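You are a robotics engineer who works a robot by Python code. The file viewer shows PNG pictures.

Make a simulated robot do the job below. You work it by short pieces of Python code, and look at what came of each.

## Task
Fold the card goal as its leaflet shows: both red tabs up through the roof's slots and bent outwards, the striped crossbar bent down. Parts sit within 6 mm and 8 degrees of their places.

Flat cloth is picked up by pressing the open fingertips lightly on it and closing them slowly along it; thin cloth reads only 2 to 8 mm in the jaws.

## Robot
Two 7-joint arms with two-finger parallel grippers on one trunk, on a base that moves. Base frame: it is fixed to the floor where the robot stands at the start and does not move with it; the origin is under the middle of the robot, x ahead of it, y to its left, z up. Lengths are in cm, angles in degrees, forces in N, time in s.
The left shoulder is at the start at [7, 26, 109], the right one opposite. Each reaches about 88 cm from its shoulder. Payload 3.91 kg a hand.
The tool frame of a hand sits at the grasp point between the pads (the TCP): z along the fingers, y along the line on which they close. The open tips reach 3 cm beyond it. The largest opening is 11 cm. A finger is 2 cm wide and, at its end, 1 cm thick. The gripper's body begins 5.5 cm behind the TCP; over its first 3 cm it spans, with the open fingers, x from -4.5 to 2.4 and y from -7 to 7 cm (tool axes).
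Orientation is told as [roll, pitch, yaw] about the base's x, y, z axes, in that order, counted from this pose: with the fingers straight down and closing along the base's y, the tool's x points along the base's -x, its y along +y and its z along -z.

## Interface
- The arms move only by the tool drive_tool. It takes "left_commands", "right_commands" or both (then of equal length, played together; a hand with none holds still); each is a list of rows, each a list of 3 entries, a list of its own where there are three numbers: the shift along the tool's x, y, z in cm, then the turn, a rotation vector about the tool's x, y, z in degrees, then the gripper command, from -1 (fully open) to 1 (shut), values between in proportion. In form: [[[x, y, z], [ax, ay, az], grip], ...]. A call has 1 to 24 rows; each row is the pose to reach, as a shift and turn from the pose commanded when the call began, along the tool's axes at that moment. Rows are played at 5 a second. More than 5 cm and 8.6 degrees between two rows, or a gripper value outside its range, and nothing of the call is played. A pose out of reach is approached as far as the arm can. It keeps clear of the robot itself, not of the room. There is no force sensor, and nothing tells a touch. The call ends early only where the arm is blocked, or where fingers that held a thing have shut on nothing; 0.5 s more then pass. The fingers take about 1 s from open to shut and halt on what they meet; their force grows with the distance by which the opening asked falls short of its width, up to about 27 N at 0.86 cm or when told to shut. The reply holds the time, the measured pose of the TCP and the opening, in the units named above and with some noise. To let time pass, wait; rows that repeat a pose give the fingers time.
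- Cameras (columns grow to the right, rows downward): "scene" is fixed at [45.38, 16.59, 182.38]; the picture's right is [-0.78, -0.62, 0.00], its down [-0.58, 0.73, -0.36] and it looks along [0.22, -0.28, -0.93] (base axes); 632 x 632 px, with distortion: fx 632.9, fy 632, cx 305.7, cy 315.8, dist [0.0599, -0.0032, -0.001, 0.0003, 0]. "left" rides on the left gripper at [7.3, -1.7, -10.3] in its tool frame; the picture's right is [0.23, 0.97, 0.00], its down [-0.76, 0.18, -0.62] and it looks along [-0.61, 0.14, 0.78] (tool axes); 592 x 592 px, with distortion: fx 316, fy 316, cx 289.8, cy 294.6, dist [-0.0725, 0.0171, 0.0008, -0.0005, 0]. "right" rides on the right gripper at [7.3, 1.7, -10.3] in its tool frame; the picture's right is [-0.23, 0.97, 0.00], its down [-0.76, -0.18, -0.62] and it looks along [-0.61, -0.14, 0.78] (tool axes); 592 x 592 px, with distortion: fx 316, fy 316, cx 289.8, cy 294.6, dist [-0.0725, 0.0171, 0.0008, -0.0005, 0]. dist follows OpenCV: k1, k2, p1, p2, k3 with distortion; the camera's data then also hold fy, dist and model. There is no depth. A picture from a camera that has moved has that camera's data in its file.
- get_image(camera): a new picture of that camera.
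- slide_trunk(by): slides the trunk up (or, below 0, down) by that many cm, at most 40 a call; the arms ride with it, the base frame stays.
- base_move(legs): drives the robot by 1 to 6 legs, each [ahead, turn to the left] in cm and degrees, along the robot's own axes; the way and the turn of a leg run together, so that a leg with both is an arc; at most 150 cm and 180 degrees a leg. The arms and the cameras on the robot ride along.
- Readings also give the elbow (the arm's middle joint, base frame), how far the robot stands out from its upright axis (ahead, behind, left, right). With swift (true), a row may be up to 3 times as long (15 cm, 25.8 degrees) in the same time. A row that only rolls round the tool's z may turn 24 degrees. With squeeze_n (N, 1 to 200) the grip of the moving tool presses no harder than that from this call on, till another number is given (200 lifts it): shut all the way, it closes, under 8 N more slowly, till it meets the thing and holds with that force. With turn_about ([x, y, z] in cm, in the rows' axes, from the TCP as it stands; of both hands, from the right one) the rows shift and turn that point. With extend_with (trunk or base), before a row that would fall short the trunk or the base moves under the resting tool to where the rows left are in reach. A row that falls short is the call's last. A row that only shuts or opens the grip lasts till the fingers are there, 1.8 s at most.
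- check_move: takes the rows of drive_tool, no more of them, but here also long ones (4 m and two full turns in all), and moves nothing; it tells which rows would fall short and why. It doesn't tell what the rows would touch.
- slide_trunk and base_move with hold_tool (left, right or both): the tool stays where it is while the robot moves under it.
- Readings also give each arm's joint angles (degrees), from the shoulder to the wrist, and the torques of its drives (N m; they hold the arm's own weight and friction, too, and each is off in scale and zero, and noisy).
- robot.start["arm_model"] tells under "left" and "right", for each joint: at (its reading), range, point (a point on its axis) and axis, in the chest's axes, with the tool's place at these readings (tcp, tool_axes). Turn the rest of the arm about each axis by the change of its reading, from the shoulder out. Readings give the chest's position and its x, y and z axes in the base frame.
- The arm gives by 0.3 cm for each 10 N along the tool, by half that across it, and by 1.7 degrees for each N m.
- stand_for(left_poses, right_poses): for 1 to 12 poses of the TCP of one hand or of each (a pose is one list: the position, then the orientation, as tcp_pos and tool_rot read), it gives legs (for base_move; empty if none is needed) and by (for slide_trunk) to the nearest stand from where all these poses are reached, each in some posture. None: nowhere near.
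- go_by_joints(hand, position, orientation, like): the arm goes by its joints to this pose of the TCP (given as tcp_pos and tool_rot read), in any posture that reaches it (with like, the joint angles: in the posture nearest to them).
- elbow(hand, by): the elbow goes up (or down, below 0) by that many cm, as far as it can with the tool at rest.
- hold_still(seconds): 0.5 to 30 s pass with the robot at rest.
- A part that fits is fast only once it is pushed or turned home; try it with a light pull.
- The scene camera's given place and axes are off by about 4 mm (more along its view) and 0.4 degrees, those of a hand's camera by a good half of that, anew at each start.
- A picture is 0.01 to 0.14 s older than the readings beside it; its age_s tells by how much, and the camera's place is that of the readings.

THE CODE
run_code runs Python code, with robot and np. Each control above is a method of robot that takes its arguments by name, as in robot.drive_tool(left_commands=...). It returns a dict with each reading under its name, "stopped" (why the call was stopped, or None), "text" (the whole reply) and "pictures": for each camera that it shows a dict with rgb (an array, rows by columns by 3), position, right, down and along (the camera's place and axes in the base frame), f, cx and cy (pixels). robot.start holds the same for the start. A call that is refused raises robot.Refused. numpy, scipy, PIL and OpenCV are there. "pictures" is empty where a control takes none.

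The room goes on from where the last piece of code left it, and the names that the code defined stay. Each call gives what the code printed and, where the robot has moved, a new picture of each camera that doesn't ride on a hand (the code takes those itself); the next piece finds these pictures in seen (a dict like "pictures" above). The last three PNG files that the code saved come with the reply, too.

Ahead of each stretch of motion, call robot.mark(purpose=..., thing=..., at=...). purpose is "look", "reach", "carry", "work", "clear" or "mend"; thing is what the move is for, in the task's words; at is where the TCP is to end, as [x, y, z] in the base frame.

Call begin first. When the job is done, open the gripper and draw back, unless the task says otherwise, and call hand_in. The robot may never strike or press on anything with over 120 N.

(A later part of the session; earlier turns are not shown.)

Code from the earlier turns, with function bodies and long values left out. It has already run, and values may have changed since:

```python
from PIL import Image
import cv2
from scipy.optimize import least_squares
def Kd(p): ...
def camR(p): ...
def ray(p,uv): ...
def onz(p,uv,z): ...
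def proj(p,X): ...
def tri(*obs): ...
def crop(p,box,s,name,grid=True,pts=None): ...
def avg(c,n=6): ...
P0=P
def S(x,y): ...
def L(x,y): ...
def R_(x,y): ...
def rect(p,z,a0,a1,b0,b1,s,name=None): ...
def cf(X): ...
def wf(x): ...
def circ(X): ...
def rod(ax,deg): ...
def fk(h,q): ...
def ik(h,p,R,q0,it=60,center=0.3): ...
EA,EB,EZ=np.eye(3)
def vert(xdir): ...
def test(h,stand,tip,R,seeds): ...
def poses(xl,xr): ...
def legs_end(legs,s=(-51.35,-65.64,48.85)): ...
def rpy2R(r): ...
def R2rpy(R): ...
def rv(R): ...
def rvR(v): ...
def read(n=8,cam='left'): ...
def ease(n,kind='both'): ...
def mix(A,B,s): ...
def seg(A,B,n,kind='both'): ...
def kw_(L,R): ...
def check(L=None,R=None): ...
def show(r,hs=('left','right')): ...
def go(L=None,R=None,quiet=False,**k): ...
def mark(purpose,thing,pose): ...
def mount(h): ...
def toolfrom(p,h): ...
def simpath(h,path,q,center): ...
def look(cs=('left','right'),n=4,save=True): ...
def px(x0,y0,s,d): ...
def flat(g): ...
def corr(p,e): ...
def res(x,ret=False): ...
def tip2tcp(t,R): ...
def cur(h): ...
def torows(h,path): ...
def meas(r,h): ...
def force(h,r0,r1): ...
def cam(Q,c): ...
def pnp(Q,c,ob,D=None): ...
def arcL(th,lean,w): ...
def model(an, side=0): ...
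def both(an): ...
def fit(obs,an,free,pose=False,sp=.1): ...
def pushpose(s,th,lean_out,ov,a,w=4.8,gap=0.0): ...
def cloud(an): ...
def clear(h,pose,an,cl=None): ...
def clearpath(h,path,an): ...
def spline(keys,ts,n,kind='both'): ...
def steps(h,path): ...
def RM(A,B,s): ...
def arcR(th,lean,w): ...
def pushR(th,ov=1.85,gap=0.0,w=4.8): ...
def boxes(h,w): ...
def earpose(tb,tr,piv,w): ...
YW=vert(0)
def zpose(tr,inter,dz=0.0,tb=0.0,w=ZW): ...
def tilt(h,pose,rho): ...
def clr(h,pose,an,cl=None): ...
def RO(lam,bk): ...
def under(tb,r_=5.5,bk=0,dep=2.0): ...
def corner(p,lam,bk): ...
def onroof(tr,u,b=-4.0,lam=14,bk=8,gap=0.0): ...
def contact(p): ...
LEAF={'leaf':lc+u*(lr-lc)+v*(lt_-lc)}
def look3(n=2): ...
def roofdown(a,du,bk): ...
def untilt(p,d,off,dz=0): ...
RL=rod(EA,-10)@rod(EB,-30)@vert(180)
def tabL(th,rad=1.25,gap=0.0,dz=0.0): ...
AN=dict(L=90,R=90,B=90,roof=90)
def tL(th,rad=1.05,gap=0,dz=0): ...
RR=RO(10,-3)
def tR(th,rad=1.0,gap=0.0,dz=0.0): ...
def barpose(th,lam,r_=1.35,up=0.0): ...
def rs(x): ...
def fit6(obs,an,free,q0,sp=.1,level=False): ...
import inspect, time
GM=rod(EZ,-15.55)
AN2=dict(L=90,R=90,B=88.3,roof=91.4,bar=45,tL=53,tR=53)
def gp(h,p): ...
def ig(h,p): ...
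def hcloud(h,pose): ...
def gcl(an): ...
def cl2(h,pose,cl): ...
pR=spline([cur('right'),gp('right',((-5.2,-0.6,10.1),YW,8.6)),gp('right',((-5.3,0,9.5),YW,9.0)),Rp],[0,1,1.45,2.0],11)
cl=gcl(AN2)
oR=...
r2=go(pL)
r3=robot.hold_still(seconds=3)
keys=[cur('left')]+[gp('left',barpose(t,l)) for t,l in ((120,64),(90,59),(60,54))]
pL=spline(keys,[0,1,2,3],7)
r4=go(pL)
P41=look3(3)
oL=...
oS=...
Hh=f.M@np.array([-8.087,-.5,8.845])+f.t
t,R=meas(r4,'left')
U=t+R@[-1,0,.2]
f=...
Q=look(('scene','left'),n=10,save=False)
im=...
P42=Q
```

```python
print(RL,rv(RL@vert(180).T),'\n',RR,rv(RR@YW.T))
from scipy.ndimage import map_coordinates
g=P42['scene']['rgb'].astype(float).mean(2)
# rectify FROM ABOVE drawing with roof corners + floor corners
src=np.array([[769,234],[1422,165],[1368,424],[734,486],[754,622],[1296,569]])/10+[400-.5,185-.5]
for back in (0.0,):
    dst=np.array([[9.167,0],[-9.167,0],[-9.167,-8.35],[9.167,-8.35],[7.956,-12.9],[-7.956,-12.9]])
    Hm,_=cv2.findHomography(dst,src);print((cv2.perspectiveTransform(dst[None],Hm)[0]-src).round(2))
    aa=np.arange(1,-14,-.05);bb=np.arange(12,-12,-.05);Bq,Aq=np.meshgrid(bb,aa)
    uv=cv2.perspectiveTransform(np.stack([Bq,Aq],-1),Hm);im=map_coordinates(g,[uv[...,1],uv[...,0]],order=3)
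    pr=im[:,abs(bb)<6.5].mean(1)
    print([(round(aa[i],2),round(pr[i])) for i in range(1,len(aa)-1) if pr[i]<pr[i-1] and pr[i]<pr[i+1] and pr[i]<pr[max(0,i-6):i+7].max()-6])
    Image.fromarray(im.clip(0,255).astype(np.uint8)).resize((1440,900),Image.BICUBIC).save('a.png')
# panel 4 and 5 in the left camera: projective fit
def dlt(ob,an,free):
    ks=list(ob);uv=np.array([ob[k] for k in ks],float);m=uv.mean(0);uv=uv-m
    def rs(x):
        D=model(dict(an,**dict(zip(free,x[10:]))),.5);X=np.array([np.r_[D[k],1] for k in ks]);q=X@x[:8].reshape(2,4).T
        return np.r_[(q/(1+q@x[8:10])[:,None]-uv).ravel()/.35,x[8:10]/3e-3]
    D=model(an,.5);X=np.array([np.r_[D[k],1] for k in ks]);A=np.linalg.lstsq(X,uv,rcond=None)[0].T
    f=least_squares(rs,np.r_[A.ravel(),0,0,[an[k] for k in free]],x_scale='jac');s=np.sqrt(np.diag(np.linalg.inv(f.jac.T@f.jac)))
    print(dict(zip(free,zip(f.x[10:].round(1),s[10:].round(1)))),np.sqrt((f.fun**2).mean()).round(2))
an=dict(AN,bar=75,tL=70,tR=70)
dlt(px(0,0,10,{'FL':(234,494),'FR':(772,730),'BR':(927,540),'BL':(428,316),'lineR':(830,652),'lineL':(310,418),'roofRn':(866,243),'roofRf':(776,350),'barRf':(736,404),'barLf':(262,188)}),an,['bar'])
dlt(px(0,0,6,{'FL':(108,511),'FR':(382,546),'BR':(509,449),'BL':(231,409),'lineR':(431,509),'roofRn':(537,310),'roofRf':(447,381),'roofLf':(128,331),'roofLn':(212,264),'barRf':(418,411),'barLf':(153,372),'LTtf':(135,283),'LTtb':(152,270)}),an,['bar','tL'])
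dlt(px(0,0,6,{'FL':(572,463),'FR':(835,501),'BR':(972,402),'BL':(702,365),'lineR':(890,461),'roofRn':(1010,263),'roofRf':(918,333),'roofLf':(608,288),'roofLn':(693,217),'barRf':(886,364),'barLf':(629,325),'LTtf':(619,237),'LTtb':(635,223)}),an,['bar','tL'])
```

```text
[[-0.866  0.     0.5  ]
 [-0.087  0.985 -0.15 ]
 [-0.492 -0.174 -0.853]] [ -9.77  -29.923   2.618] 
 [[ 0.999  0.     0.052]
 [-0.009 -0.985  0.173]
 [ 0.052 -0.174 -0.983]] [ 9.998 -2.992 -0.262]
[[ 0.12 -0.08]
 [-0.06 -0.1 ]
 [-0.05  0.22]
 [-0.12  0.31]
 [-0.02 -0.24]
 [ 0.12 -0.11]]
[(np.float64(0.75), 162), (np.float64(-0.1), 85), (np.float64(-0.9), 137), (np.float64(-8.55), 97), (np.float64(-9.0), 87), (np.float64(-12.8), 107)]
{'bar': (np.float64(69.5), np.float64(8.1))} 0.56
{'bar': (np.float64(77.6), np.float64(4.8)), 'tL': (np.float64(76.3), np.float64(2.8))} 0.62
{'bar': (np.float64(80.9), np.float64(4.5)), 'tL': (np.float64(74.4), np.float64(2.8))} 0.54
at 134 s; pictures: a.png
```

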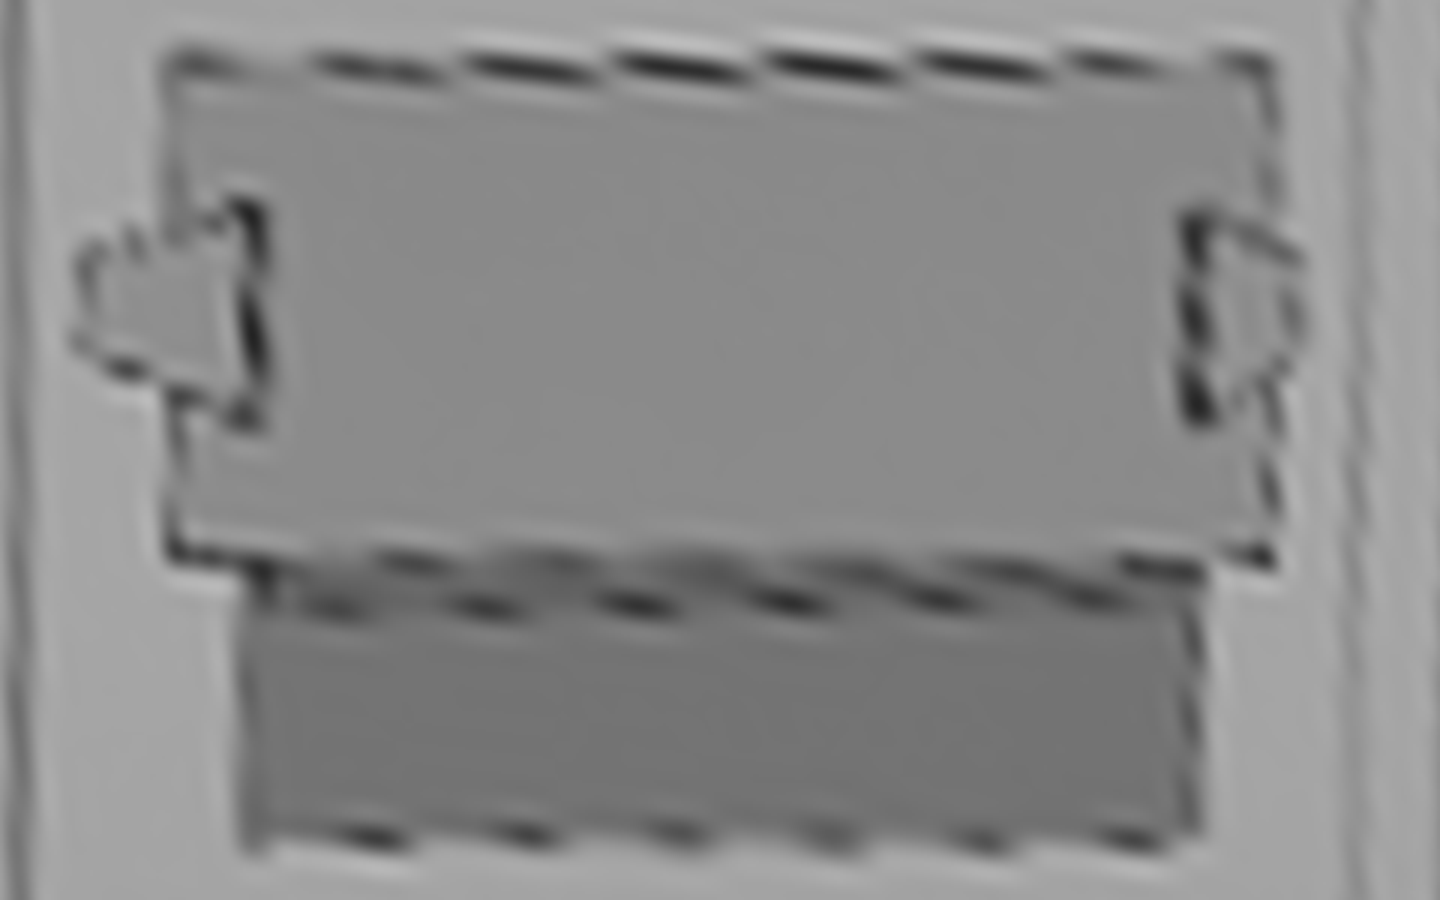

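```python
GM=rod(EZ,-15.65);Gt=np.array([2.8,-1.26,0]);AN2=dict(L=89.5,R=89.5,B=88.4,roof=91.4,bar=78,tL=53,tR=54)
RL2=rod(EA,-14)@rod(EB,-30)@vert(180);RR2=rod(EA,14)@YW
def gL(th,rad=1.25,gap=0,dz=0):
    hp=np.array([-4.0,8.03,9.17]);t=np.radians(th);d=np.array([0,np.sin(t),np.cos(t)]);n=np.array([0,-np.cos(t),np.sin(t)])
    return gp('left',(hp+rad*d+(0.39+gap)*n+[0,0,dz]-RL2@np.array([0.75,0.7,-0.1]),RL2,0.0))
def gR(th,rad=1.15,gap=0,dz=0):
    hp=np.array([-4.0,-8.03,9.27]);t=np.radians(th);d=np.array([0,-np.sin(t),np.cos(t)]);n=np.array([0,np.cos(t),np.sin(t)])
    return gp('right',(hp+rad*d+(0.39+gap)*n+[0,0,dz]-RR2@np.array([0,0.7,-0.1]),RR2,0.0))
L1=gL(53,gap=.45);R1=gR(53,gap=.45)
print(ig('left',cur('left'))[0],ig('left',L1)[0],ig('right',cur('right'))[0],ig('right',R1)[0])
A=cur('left');B=cur('right')
def kp(h,p,R,w): return (gp(h,(p,R,w))[0],R,w)
pL=spline([A,kp('left',(-10.3,1.5,9.2),RM(A[1],L1[1],.25),0),kp('left',(-8.2,5.2,11.6),RM(A[1],L1[1],.65),0),kp('left',(-4.4,7.3,11.7),RM(A[1],L1[1],.95),0),L1],[0,1,2,3,3.7],13)
b0=ig('right',B)[0]
pR=spline([B,kp('right',b0+[0,-.1,1.3],B[1],8.8),kp('right',(-4.7,-4.0,11.4),RM(B[1],R1[1],.5),3.0),kp('right',(-4.1,-7.0,11.3),RM(B[1],R1[1],.95),0),R1],[0,.6,1.8,2.9,3.7],13)
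cl=gcl(AN2)
print(steps('left',pL),steps('right',pR))
print([cl2('left',p,cl)[0] for p in pL]);print([cl2('right',p,cl)[0] for p in pR])
print('late grip',[cl2('right',(p[0],p[1],q[2]),cl)[0] for p,q in zip(pR,[B,B]+pR)])
print([cl2('left',a,hcloud('right',b))[0] for a,b in zip(pL,pR)])
check(pL+[gL(99,dz=-.3)],pR+[gR(99,dz=-.3)])
print(gL(99,dz=-.3)[0],gR(99,dz=-.3)[0])
print(type(LEAF), cl2('right',R1,LEAF if isinstance(LEAF,dict) else {'leaf':LEAF})[0])
```

```text
[-9.859 -0.59   7.024] [-3.3    7.913 11.042] [-5.487 -0.082  8.8  ] [-4.    -7.74  10.705]
Traceback (most recent call last):
  File "code81", line 13, in <module>
    pL=spline([A,kp('left',(-10.3,1.5,9.2),RM(A[1],L1[1],.25),0),kp('left',(-8.2,5.2,11.6),RM(A[1],L1[1],.65),0),kp('left',(-4.4,7.3,11.7),RM(A[1],L1[1],.95),0),L1],[0,1,2,3,3.7],13)
                                           ~~^^^^^^^^^^^^^^^^
  File "code33", line 31, in RM
    def RM(A,B,s): return mix(A,B,s)[1]
                          ~~~^^^^^^^
  File "code13", line 21, in mix
    def mix(A,B,s): return (np.array(A[0],float)*(1-s)+np.array(B[0],float)*s,A[1]@rvR(s*rv(A[1].T@B[1])),A[2]*(1-s)+B[2]*s)
                                                                                         ~~^^^^^^^^^^^^^
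  File "code12", line 7, in rv
    def rv(R): return Rot.from_matrix(R).as_rotvec(degrees=True)
                      ~~~~~~~~~~~~~~~^^^
ValueError: Expected `matrix` to have shape (3, 3) or (N, 3, 3), got ()
at 134 s; pictures: none, as the robot has not moved
```

```python
pL=spline([A,kp('left',(-10.5,1.5,9.2),RM(A,L1,.25),0),kp('left',(-8.2,5.2,11.6),RM(A,L1,.65),0),kp('left',(-4.4,7.3,11.7),RM(A,L1,.95),0),L1],[0,1,2,3,3.7],13)
b0=ig('right',B)[0]
pR=spline([B,kp('right',b0+[0,-.1,1.3],B[1],8.8),kp('right',(-4.7,-3.6,11.5),RM(B,R1,.5),2.5),kp('right',(-4.1,-7.0,11.3),RM(B,R1,.95),0),R1],[0,.6,1.8,2.9,3.7],13)
cl=gcl(AN2)
print(steps('left',pL),steps('right',pR))
print([cl2('left',p,cl)[0] for p in pL]);print([cl2('right',p,cl)[0] for p in pR])
print('late grip',[cl2('right',(p[0],p[1],q[2]),cl)[0] for p,q in zip(pR,[B,B]+pR)])
print([cl2('left',a,hcloud('right',b))[0] for a,b in zip(pL,pR)])
check(pL+[gL(99,dz=-.3)],pR+[gR(99,dz=-.3)])
print(gL(99,dz=-.3)[0],gR(99,dz=-.3)[0],[round(p[2],1) for p in pR])
print(type(LEAF), cl2('right',R1,LEAF if isinstance(LEAF,dict) else {'leaf':LEAF})[0])
```

```text
(np.float64(4.2), np.float64(2.2)) (np.float64(2.6), np.float64(1.5))
[(0.92, 'bar', 'tip+'), (1.14, 'bar', 'tip+'), (1.41, 'bar', 'tip+'), (1.8, 'bar', 'tip+'), (2.16, 'bar', 'tip+'), (2.21, 'bar', 'tip+'), (1.96, 'bar', 'tip+'), (1.92, 'roof', 'tip+'), (1.61, 'tL', 'tip+'), (1.25, 'tL', 'tip+'), (0.95, 'tL', 'tip+'), (0.63, 'tL', 'tip+'), (0.39, 'tL', 'tip+')]
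[(0.2, 'roof', 'tip+'), (0.72, 'roof', 'tip+'), (1.19, 'roof', 'tip+'), (1.6, 'roof', 'tip+'), (1.95, 'roof', 'tip+'), (2.18, 'roof', 'tip+'), (2.19, 'roof', 'tip+'), (2.12, 'tR', 'tip+'), (1.67, 'tR', 'tip+'), (1.32, 'tR', 'tip+'), (0.97, 'tR', 'tip+'), (0.7, 'tR', 'tip+'), (0.54, 'tR', 'tip+')]
late grip [(0.2, 'roof', 'tip+'), (0.72, 'roof', 'tip+'), (1.19, 'roof', 'tip+'), (1.58, 'roof', 'tip+'), (1.67, 'tR', 'tip+'), (1.41, 'tR', 'tip+'), (1.39, 'tR', 'tip+'), (1.3, 'tR', 'tip+'), (1.05, 'tR', 'tip+'), (1.03, 'tR', 'tip+'), (0.93, 'tR', 'tip+'), (0.7, 'tR', 'tip+'), (0.54, 'tR', 'tip+')]
[(4.23, 'side', 'side'), (4.17, 'side', 'side'), (3.93, 'tip-', 'tip+'), (3.45, 'tip-', 'tip+'), (3.36, 'tip-', 'tip-'), (4.65, 'tip-', 'tip-'), (4.7, 'body', 'body'), (5.15, 'body', 'body'), (6.71, 'body', 'body'), (7.8, 'body', 'body'), (8.47, 'body', 'body'), (8.87, 'body', 'body'), (9.01, 'body', 'body')]
every row is in reach
[2.303 7.923 9.609] [-3.501 -8.508  9.248] [np.float64(9.0), np.float64(8.9), np.float64(8.7), np.float64(7.4), np.float64(5.2), np.float64(3.0), np.float64(1.8), np.float64(0.7), np.float64(0.1), np.float64(0.0), np.float64(0.0), np.float64(0.0), np.float64(0.0)]
<class 'dict'> (18.44, 'leaf', 'cam')
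at 134 s; pictures: scene
```

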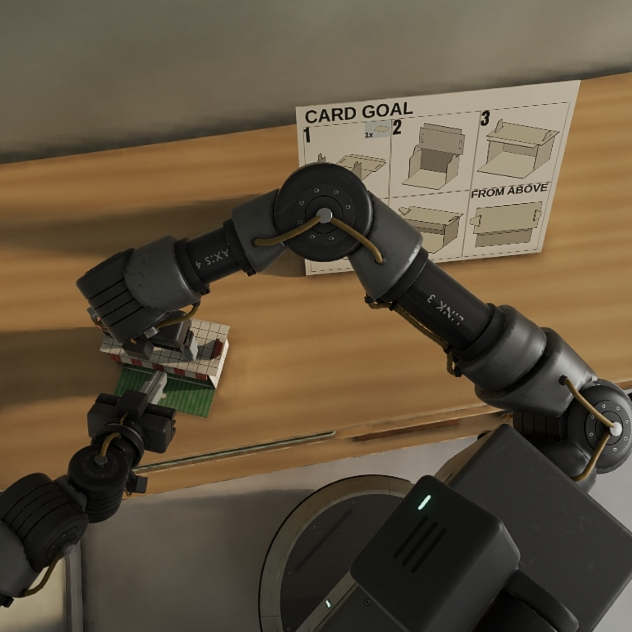

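```python
mark('reach','both red tabs',L1)
r5=go(pL,pR)
P43=look3(3)
```

```text
t 137.2 chest z 109.08
l tip [ 1.96  7.17 10.96] err [-0.12  0.02 -0.18] rot [ 0.2 -0.1  0.1] w 0.03 q [100  18 -95  77 -58  20 102] tq [19.61, -0.54, 9.23, -1.45, 1.37, 0.3, -0.29]
r tip [-3.17 -7.63 10.8 ] err [0.12 0.12 0.09] rot [-0.1  0.   0.1] w 0.0 q [ 117   13 -106  113  -66    8   69] tq [19.96, 2.0, 6.08, -3.61, 0.4, -0.15, 0.14]
at 137 s; pictures: scene, a.png, b.png, c.png
```

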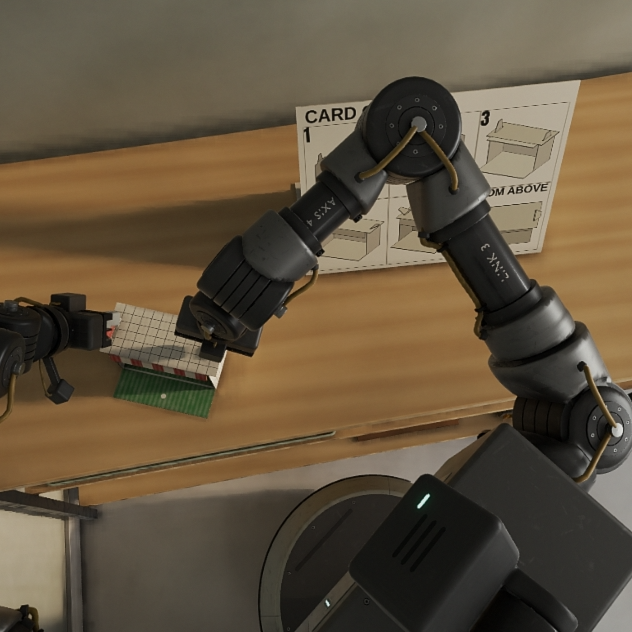

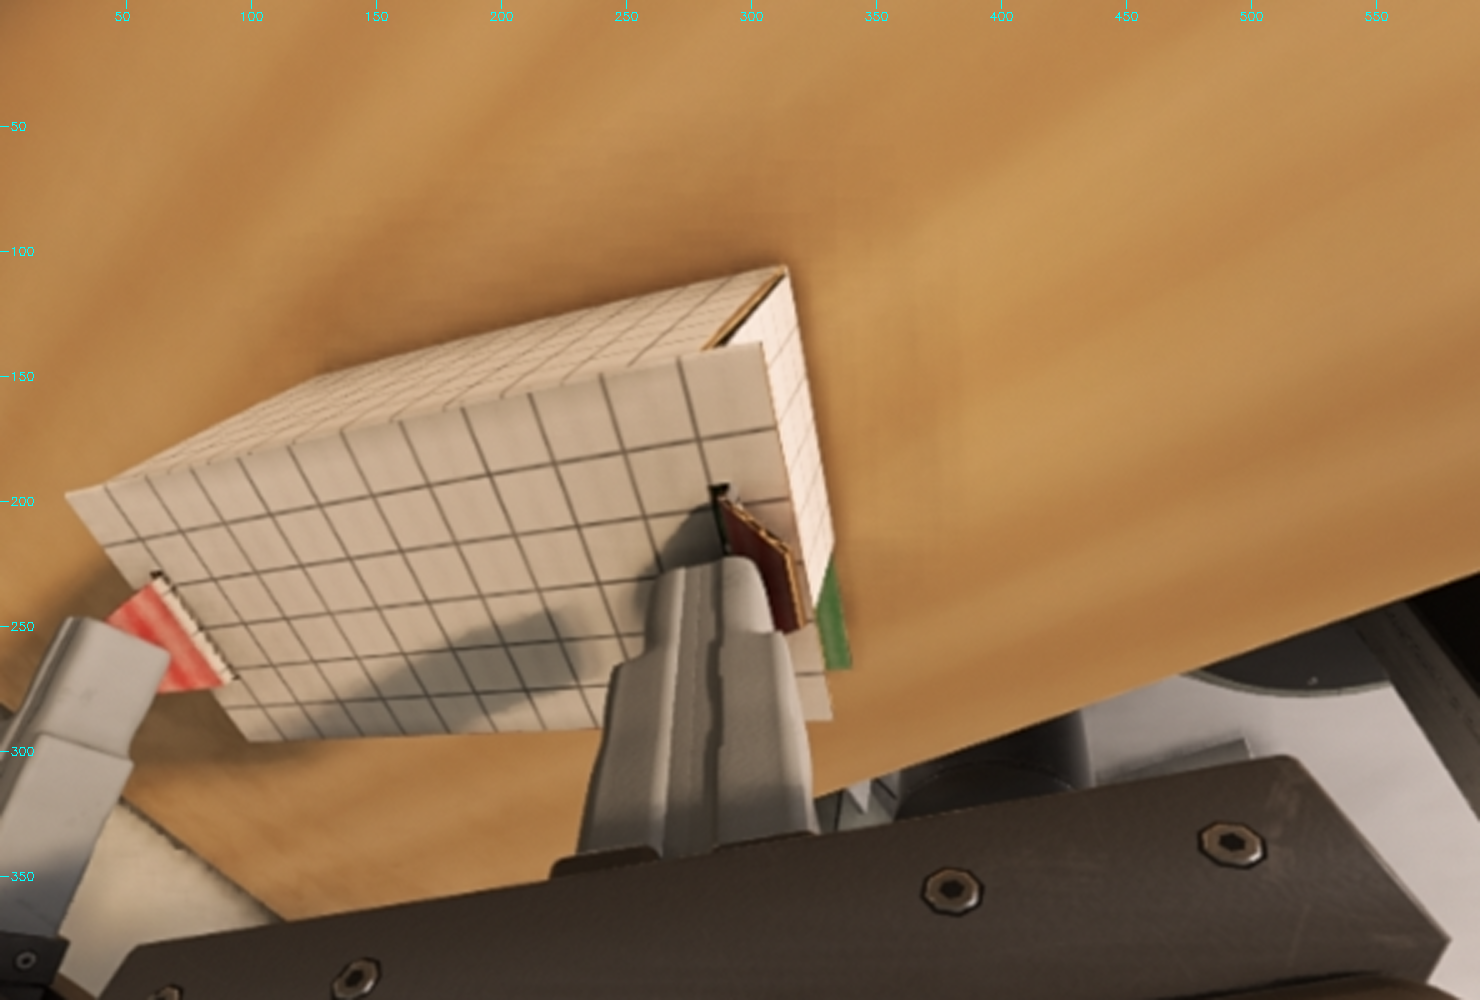

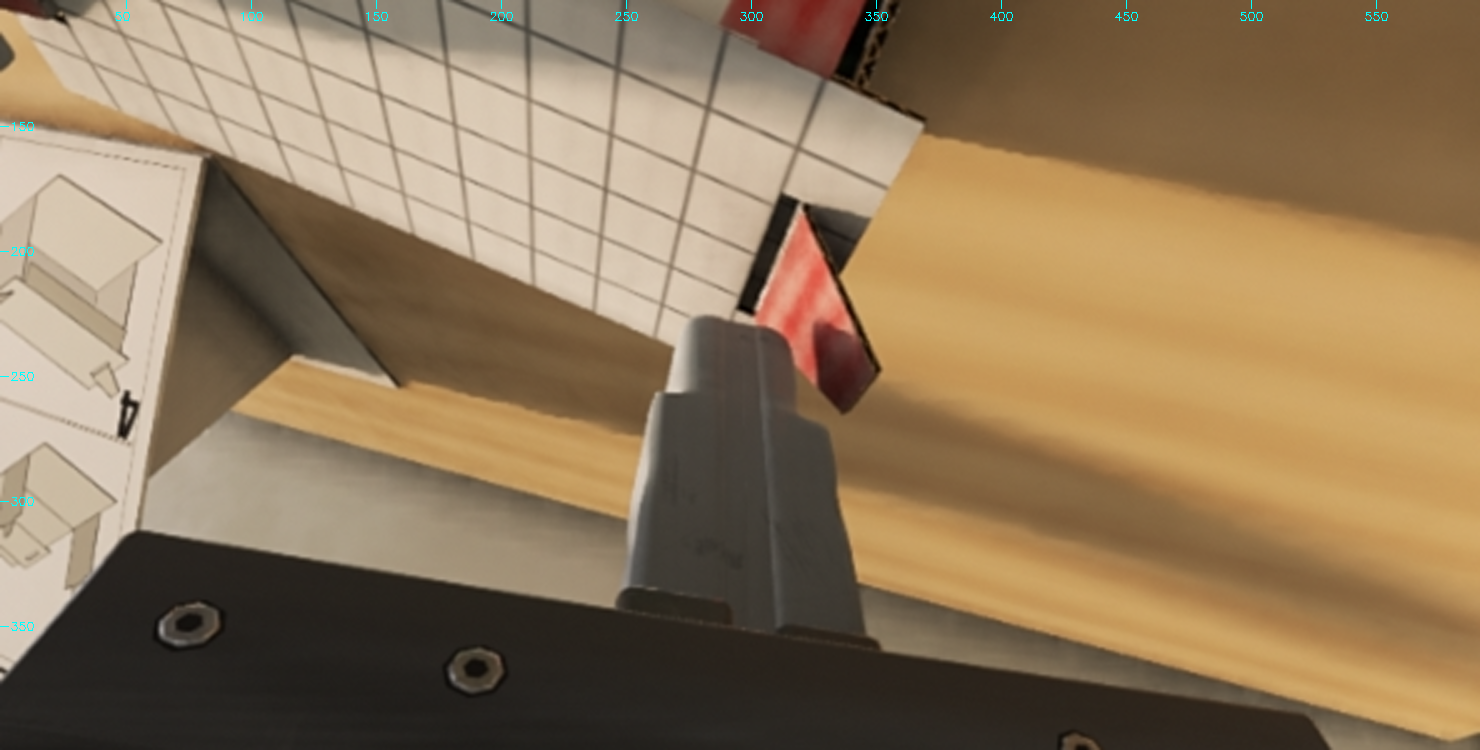

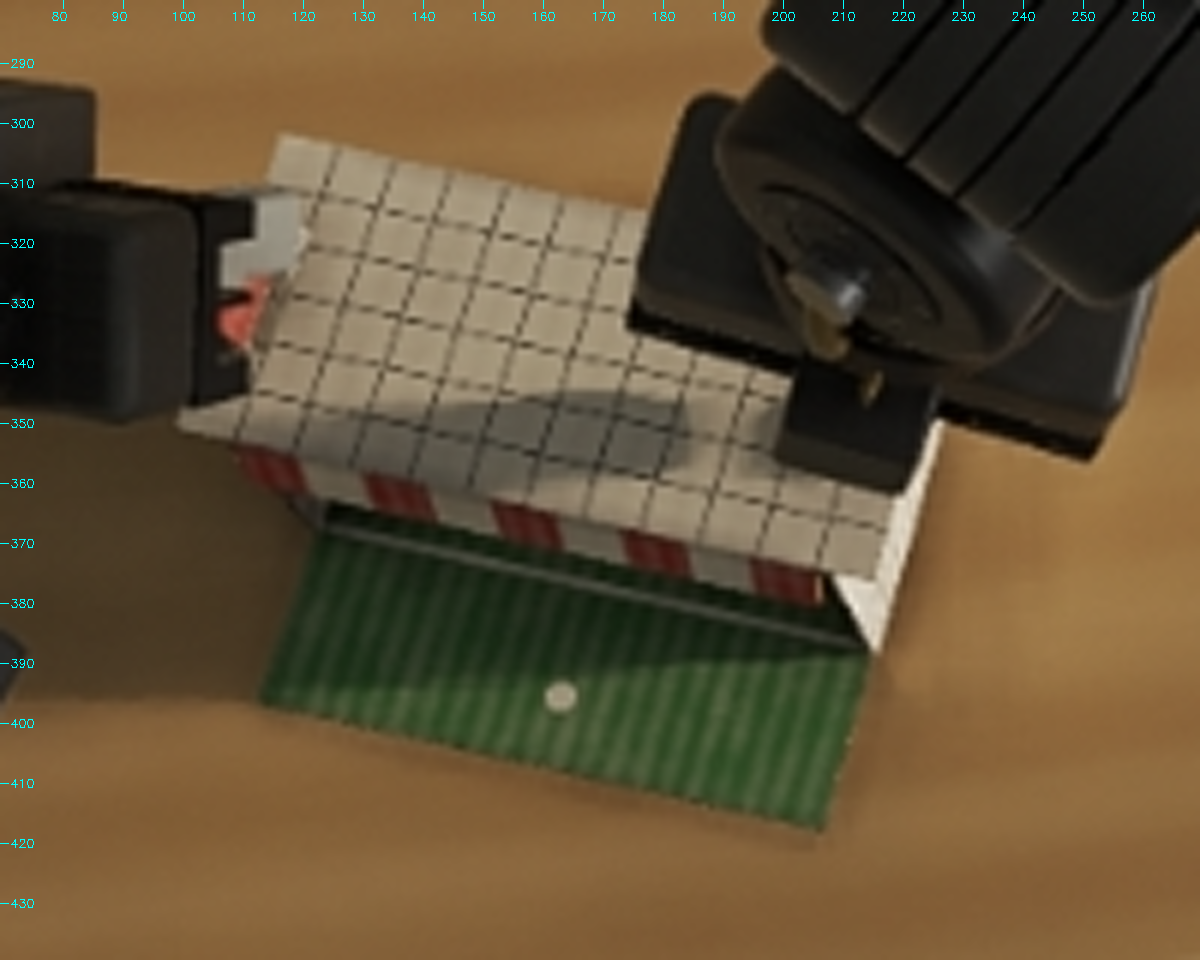

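```python
oR=px(0,0,2.5,{"roofRn'":(762,343),"roofRf'":(830,718),"roofLn'":(66,495),"roofLf'":(250,741),'RTb':(719,497),'RTtb':(786,557),'RTtf':(803,627),"BR'":(787,265),'FR':(851,668),'LTf':(224,687)})
oL=px(0,100,2.5,{"roofLf'":(923,124),"roofRn'":(65,90),'LTf':(803,209),'LTtf':(876,374),'LTtb':(843,413),"barLn'":(830,78),'LTb':(754,315)})
for c,o in (('right',oR),('left',oL)):
    f=fit6([(P43,c,o)],AN2,['tR' if c=='right' else 'tL'],[2.8,-1.3,0,0,0,-15.6],sp=.001)
    t,R=meas(r5,c);print(c,'tip in goal frame',f.M.T@(t-f.t),'planned',ig(c,cur(c))[0])
```

```text
{'tR': (50.3, 1.4)} pose [  2.55  -1.2    0.11   0.03  -0.27 -15.59] rms 1.51 cam shift [array([ 0., -0., -0.])]
right tip in goal frame [-3.728 -7.724 10.711] planned [-4.    -7.74  10.705]
{'tL': (51.6, 0.7)} pose [  2.39  -1.19   0.19  -0.95   2.35 -15.41] rms 1.16 cam shift [array([ 0., -0., -0.])]
left tip in goal frame [-3.066  7.766 10.783] planned [-3.3    7.913 11.042]
at 137 s; pictures: none, as the robot has not moved
```

```python
pL=spline([cur('left'),gL(56,1.4,dz=.17),gL(78,1.4,dz=.15),gL(99,1.4,dz=-.15)],[0,1,2,3.4],8)
pR=spline([cur('right'),gR(56,1.2),gR(78,1.2),gR(99,1.2,dz=-.3)],[0,1,2,3.4],8)
mark('work','both red tabs',pL[-1])
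r6=go(pL,pR)
print(force('left',r5,r6),force('right',r5,r6))
P44=look3(2)
```

```text
t 139.3 chest z 109.11
l tip [2.28 8.14 9.95] err [-0.06  0.07  0.22] rot [ 0.1 -0.5  0.1] w 0.03 q [ 99  18 -96  74 -57  21 100] tq [16.7, -0.23, 6.91, -0.95, 0.42, 0.36, -0.22]
r tip [-3.48 -8.45  9.49] err [0.03 0.11 0.25] rot [ 0.1 -0.1  0.1] w 0.0 q [ 116   13 -106  115  -66    5   70] tq [17.58, 2.18, 5.16, -1.68, 0.51, 0.08, 0.17]
[ 1.8 -0.2  4.7] [1.4 2.8 3.5]
at 139 s; pictures: scene, a.png, b.png, c.png
```

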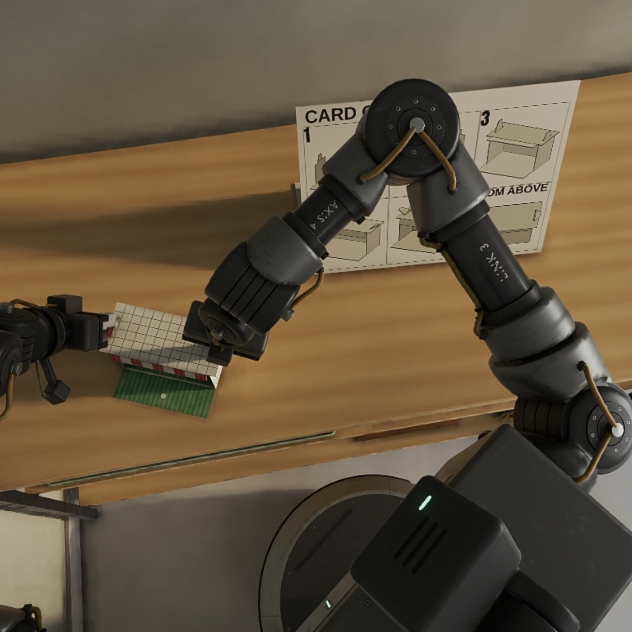

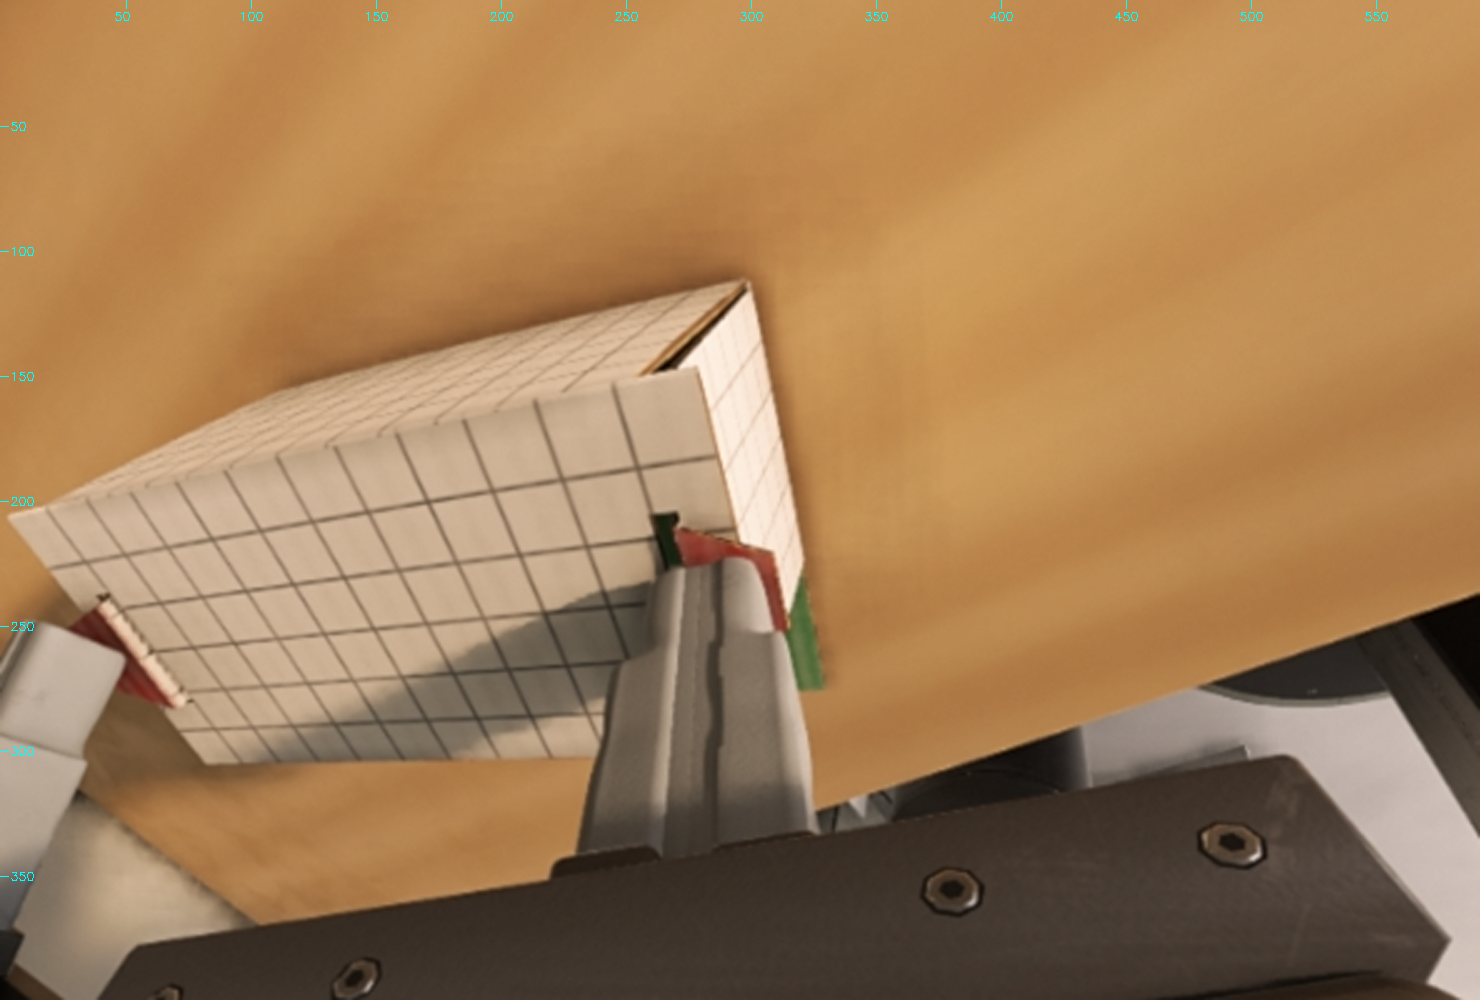

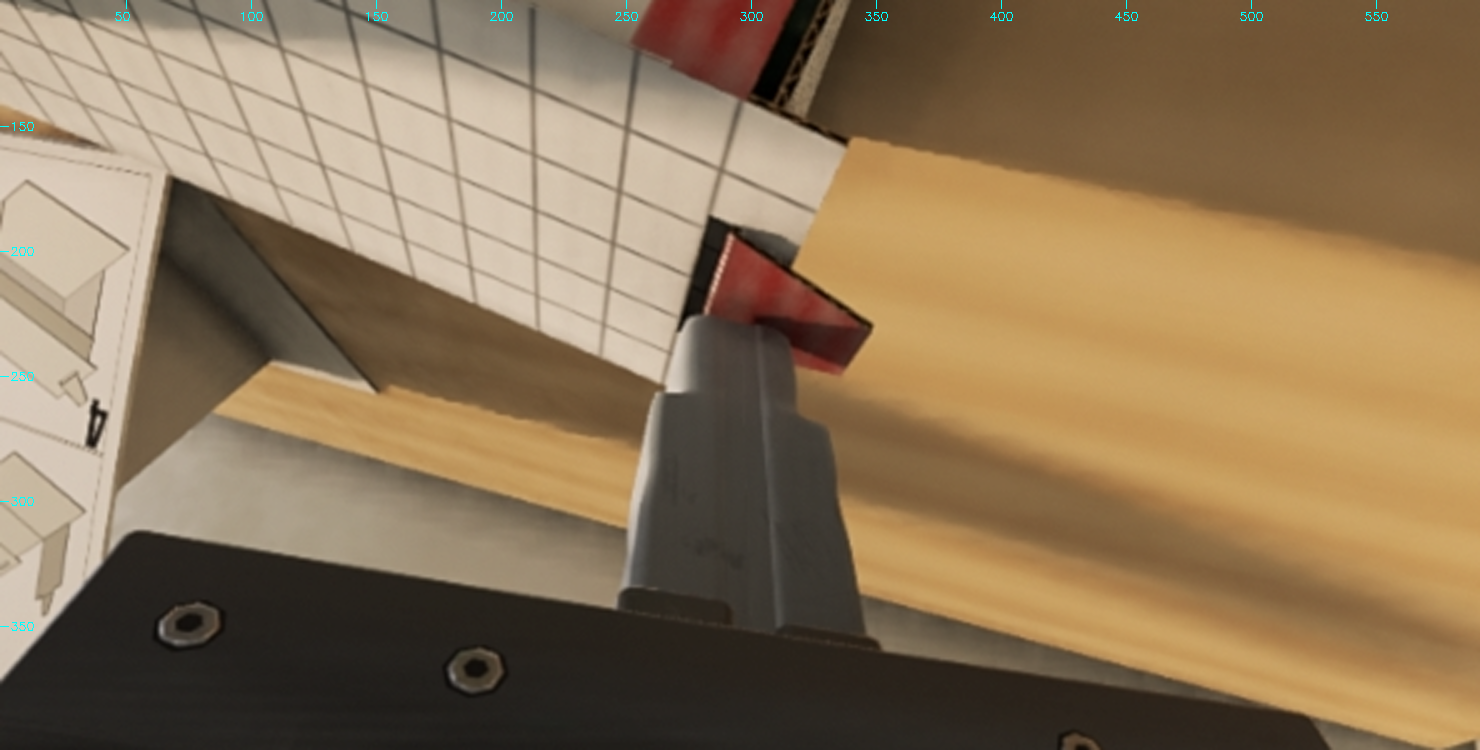

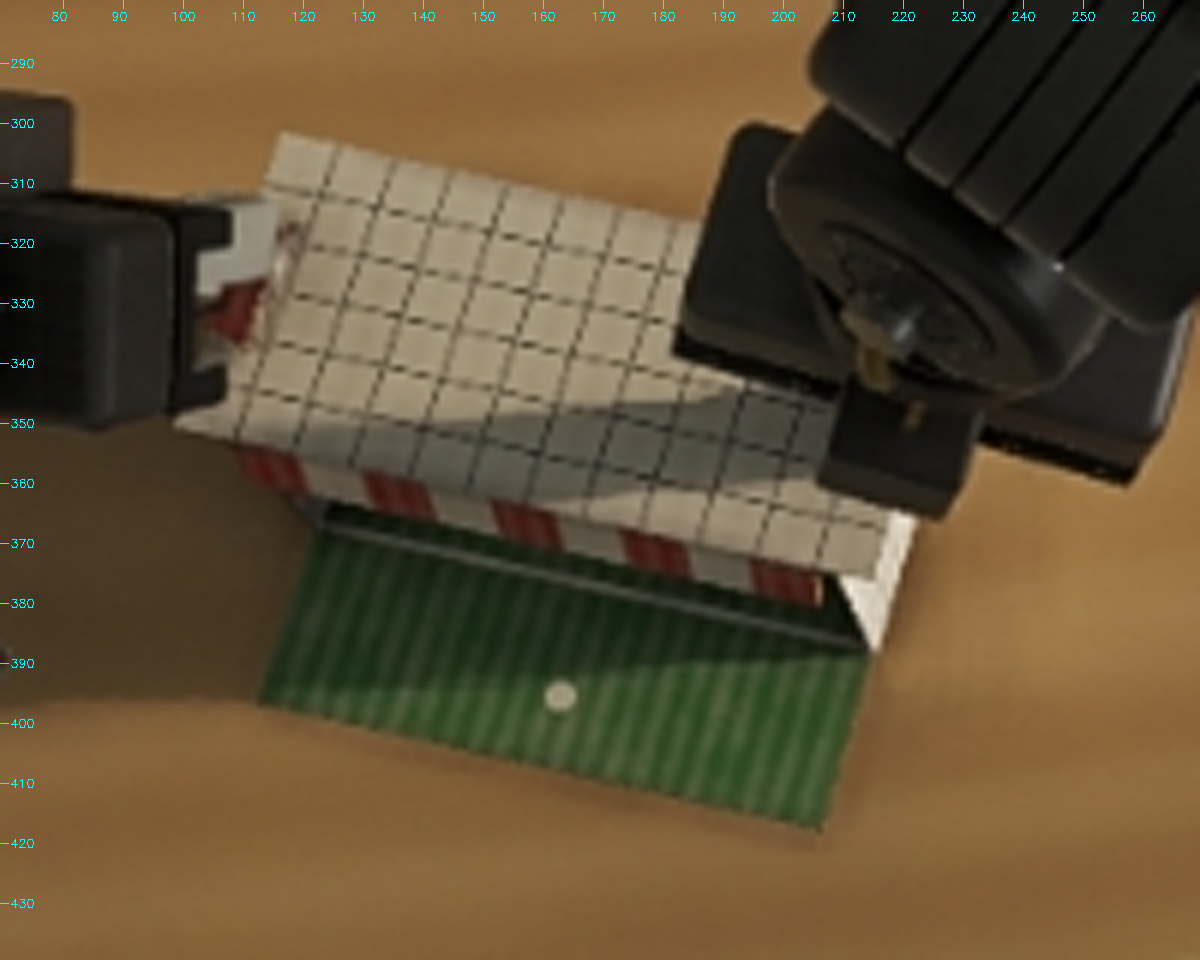

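```python
oR=px(0,0,2.5,{"roofRn'":(696,369),"roofLn'":(9,517),"roofLf'":(205,765),'RTb':(676,529),'RTtb':(772,554),'RTtf':(786,629),"BR'":(749,281),'FR':(824,688),'LTf':(173,708)})
oL=px(0,100,2.5,{"roofLf'":(848,146),'LTf':(732,235),'LTtf':(871,328),'LTtb':(841,374),"barLn'":(748,98),"roofLn'":(711,406)})
oL.pop("roofLn'")
oS=px(70,280,6,{"roofLn'":(283,131),"roofLf'":(174,425),"roofRf'":(872,577),"barLf'":(247,483),"barRf'":(818,605),'FR':(822,830),'FL':(257,703),'dot':(560,696)})
f=fit6([(P44,'left',oL),(P44,'right',oR),(P44,'scene',oS)],dict(AN2,tL=95,tR=95),['L','R','B','roof','bar','tL','tR'],[2.8,-1.3,0,0,0,-15.6],level=True)
crop(P44['left'],(260,140,370,270),9,'b.png');crop(P44['right'],(240,180,340,280),9,'a.png')
```

```text
{'L': (89.0, 0.2), 'R': (89.0, 0.2), 'B': (88.4, 0.2), 'roof': (91.0, 0.3), 'bar': (77.4, 1.6), 'tL': (92.3, 0.9), 'tR': (101.4, 2.4)} pose [  2.76  -1.26   0.01  -0.01  -0.01 -15.74] rms 1.06 cam shift [array([-0.28,  0.03, -0.09]), array([ 0.2 , -0.05,  0.01]), array([ 0.,  0., -0.])]
at 139 s; pictures: b.png, a.png
```

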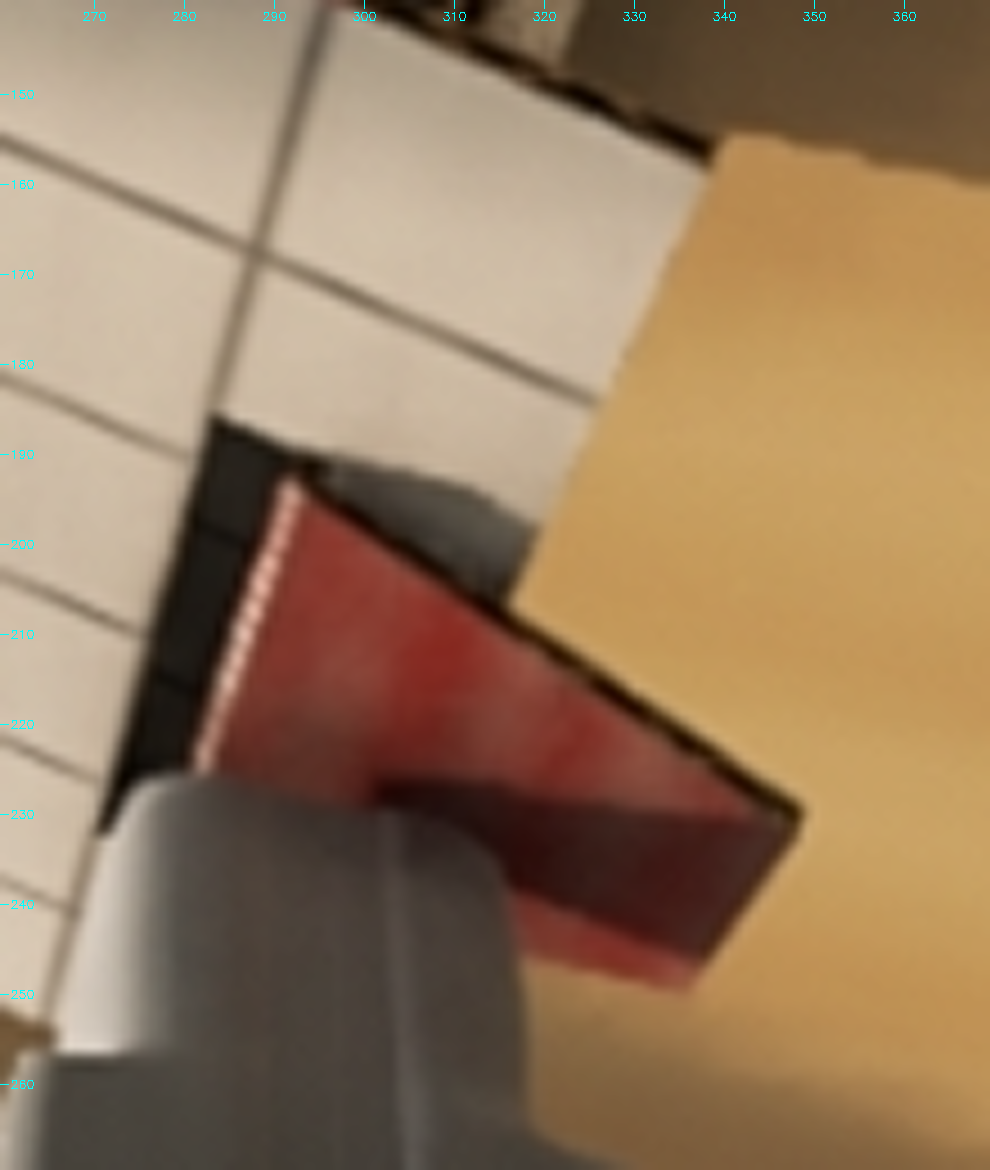

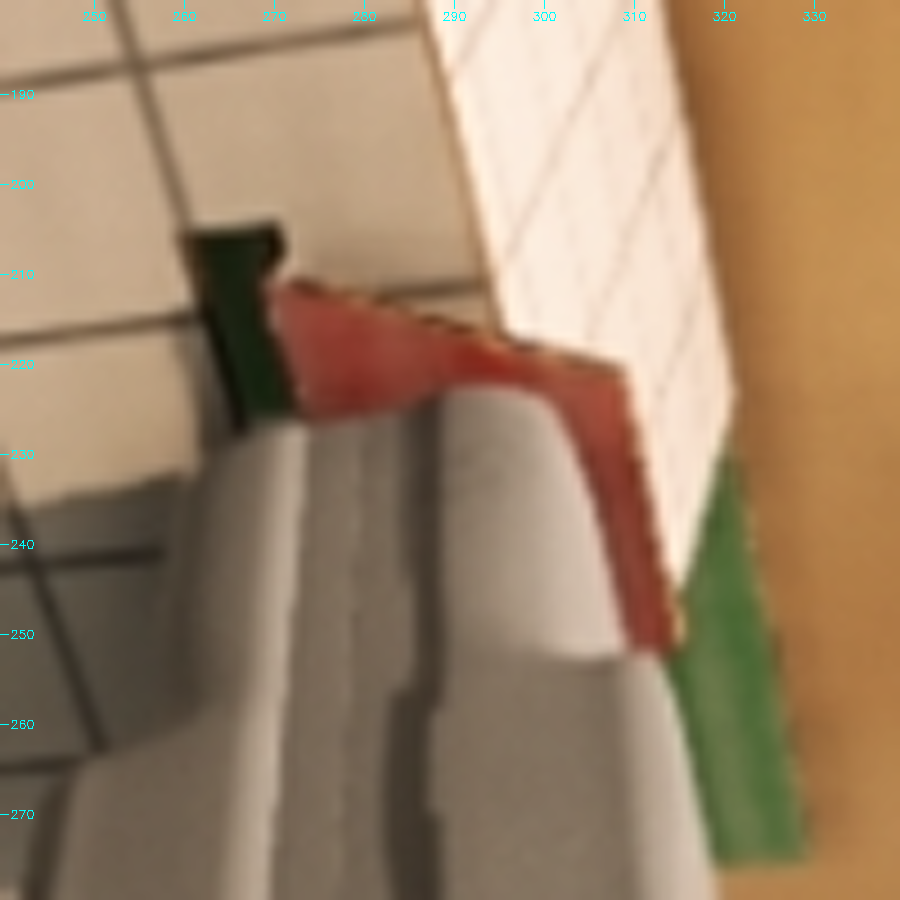

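```python
pL=seg(cur('left'),gL(99,1.4,dz=-.36),2);pR=seg(cur('right'),gR(99,1.2,dz=-.44),2)
r7=go(pL,pR)
print(force('left',r5,r7),force('right',r5,r7))
P45=look(('left','right'),n=2,save=False)
crop(P45['left'],(260,140,370,270),9,'b.png');crop(P45['right'],(240,180,340,280),9,'a.png')
```

```text
t 139.8 chest z 109.11
l tip [2.28 8.13 9.92] err [-0.07  0.07  0.39] rot [ 0.2 -0.5  0.1] w 0.03 q [ 99  18 -96  75 -57  20 100] tq [14.94, -0.46, 5.53, -0.51, 0.01, 0.3, -0.31]
r tip [-3.49 -8.45  9.47] err [0.03 0.11 0.37] rot [ 0.2 -0.2  0. ] w 0.0 q [ 116   13 -106  115  -66    5   70] tq [15.88, 0.89, 3.93, -1.92, 0.49, 0.25, 0.17]
[2.1 0.2 7.8] [1.4 0.5 9. ]
at 140 s; pictures: scene, b.png, a.png
```

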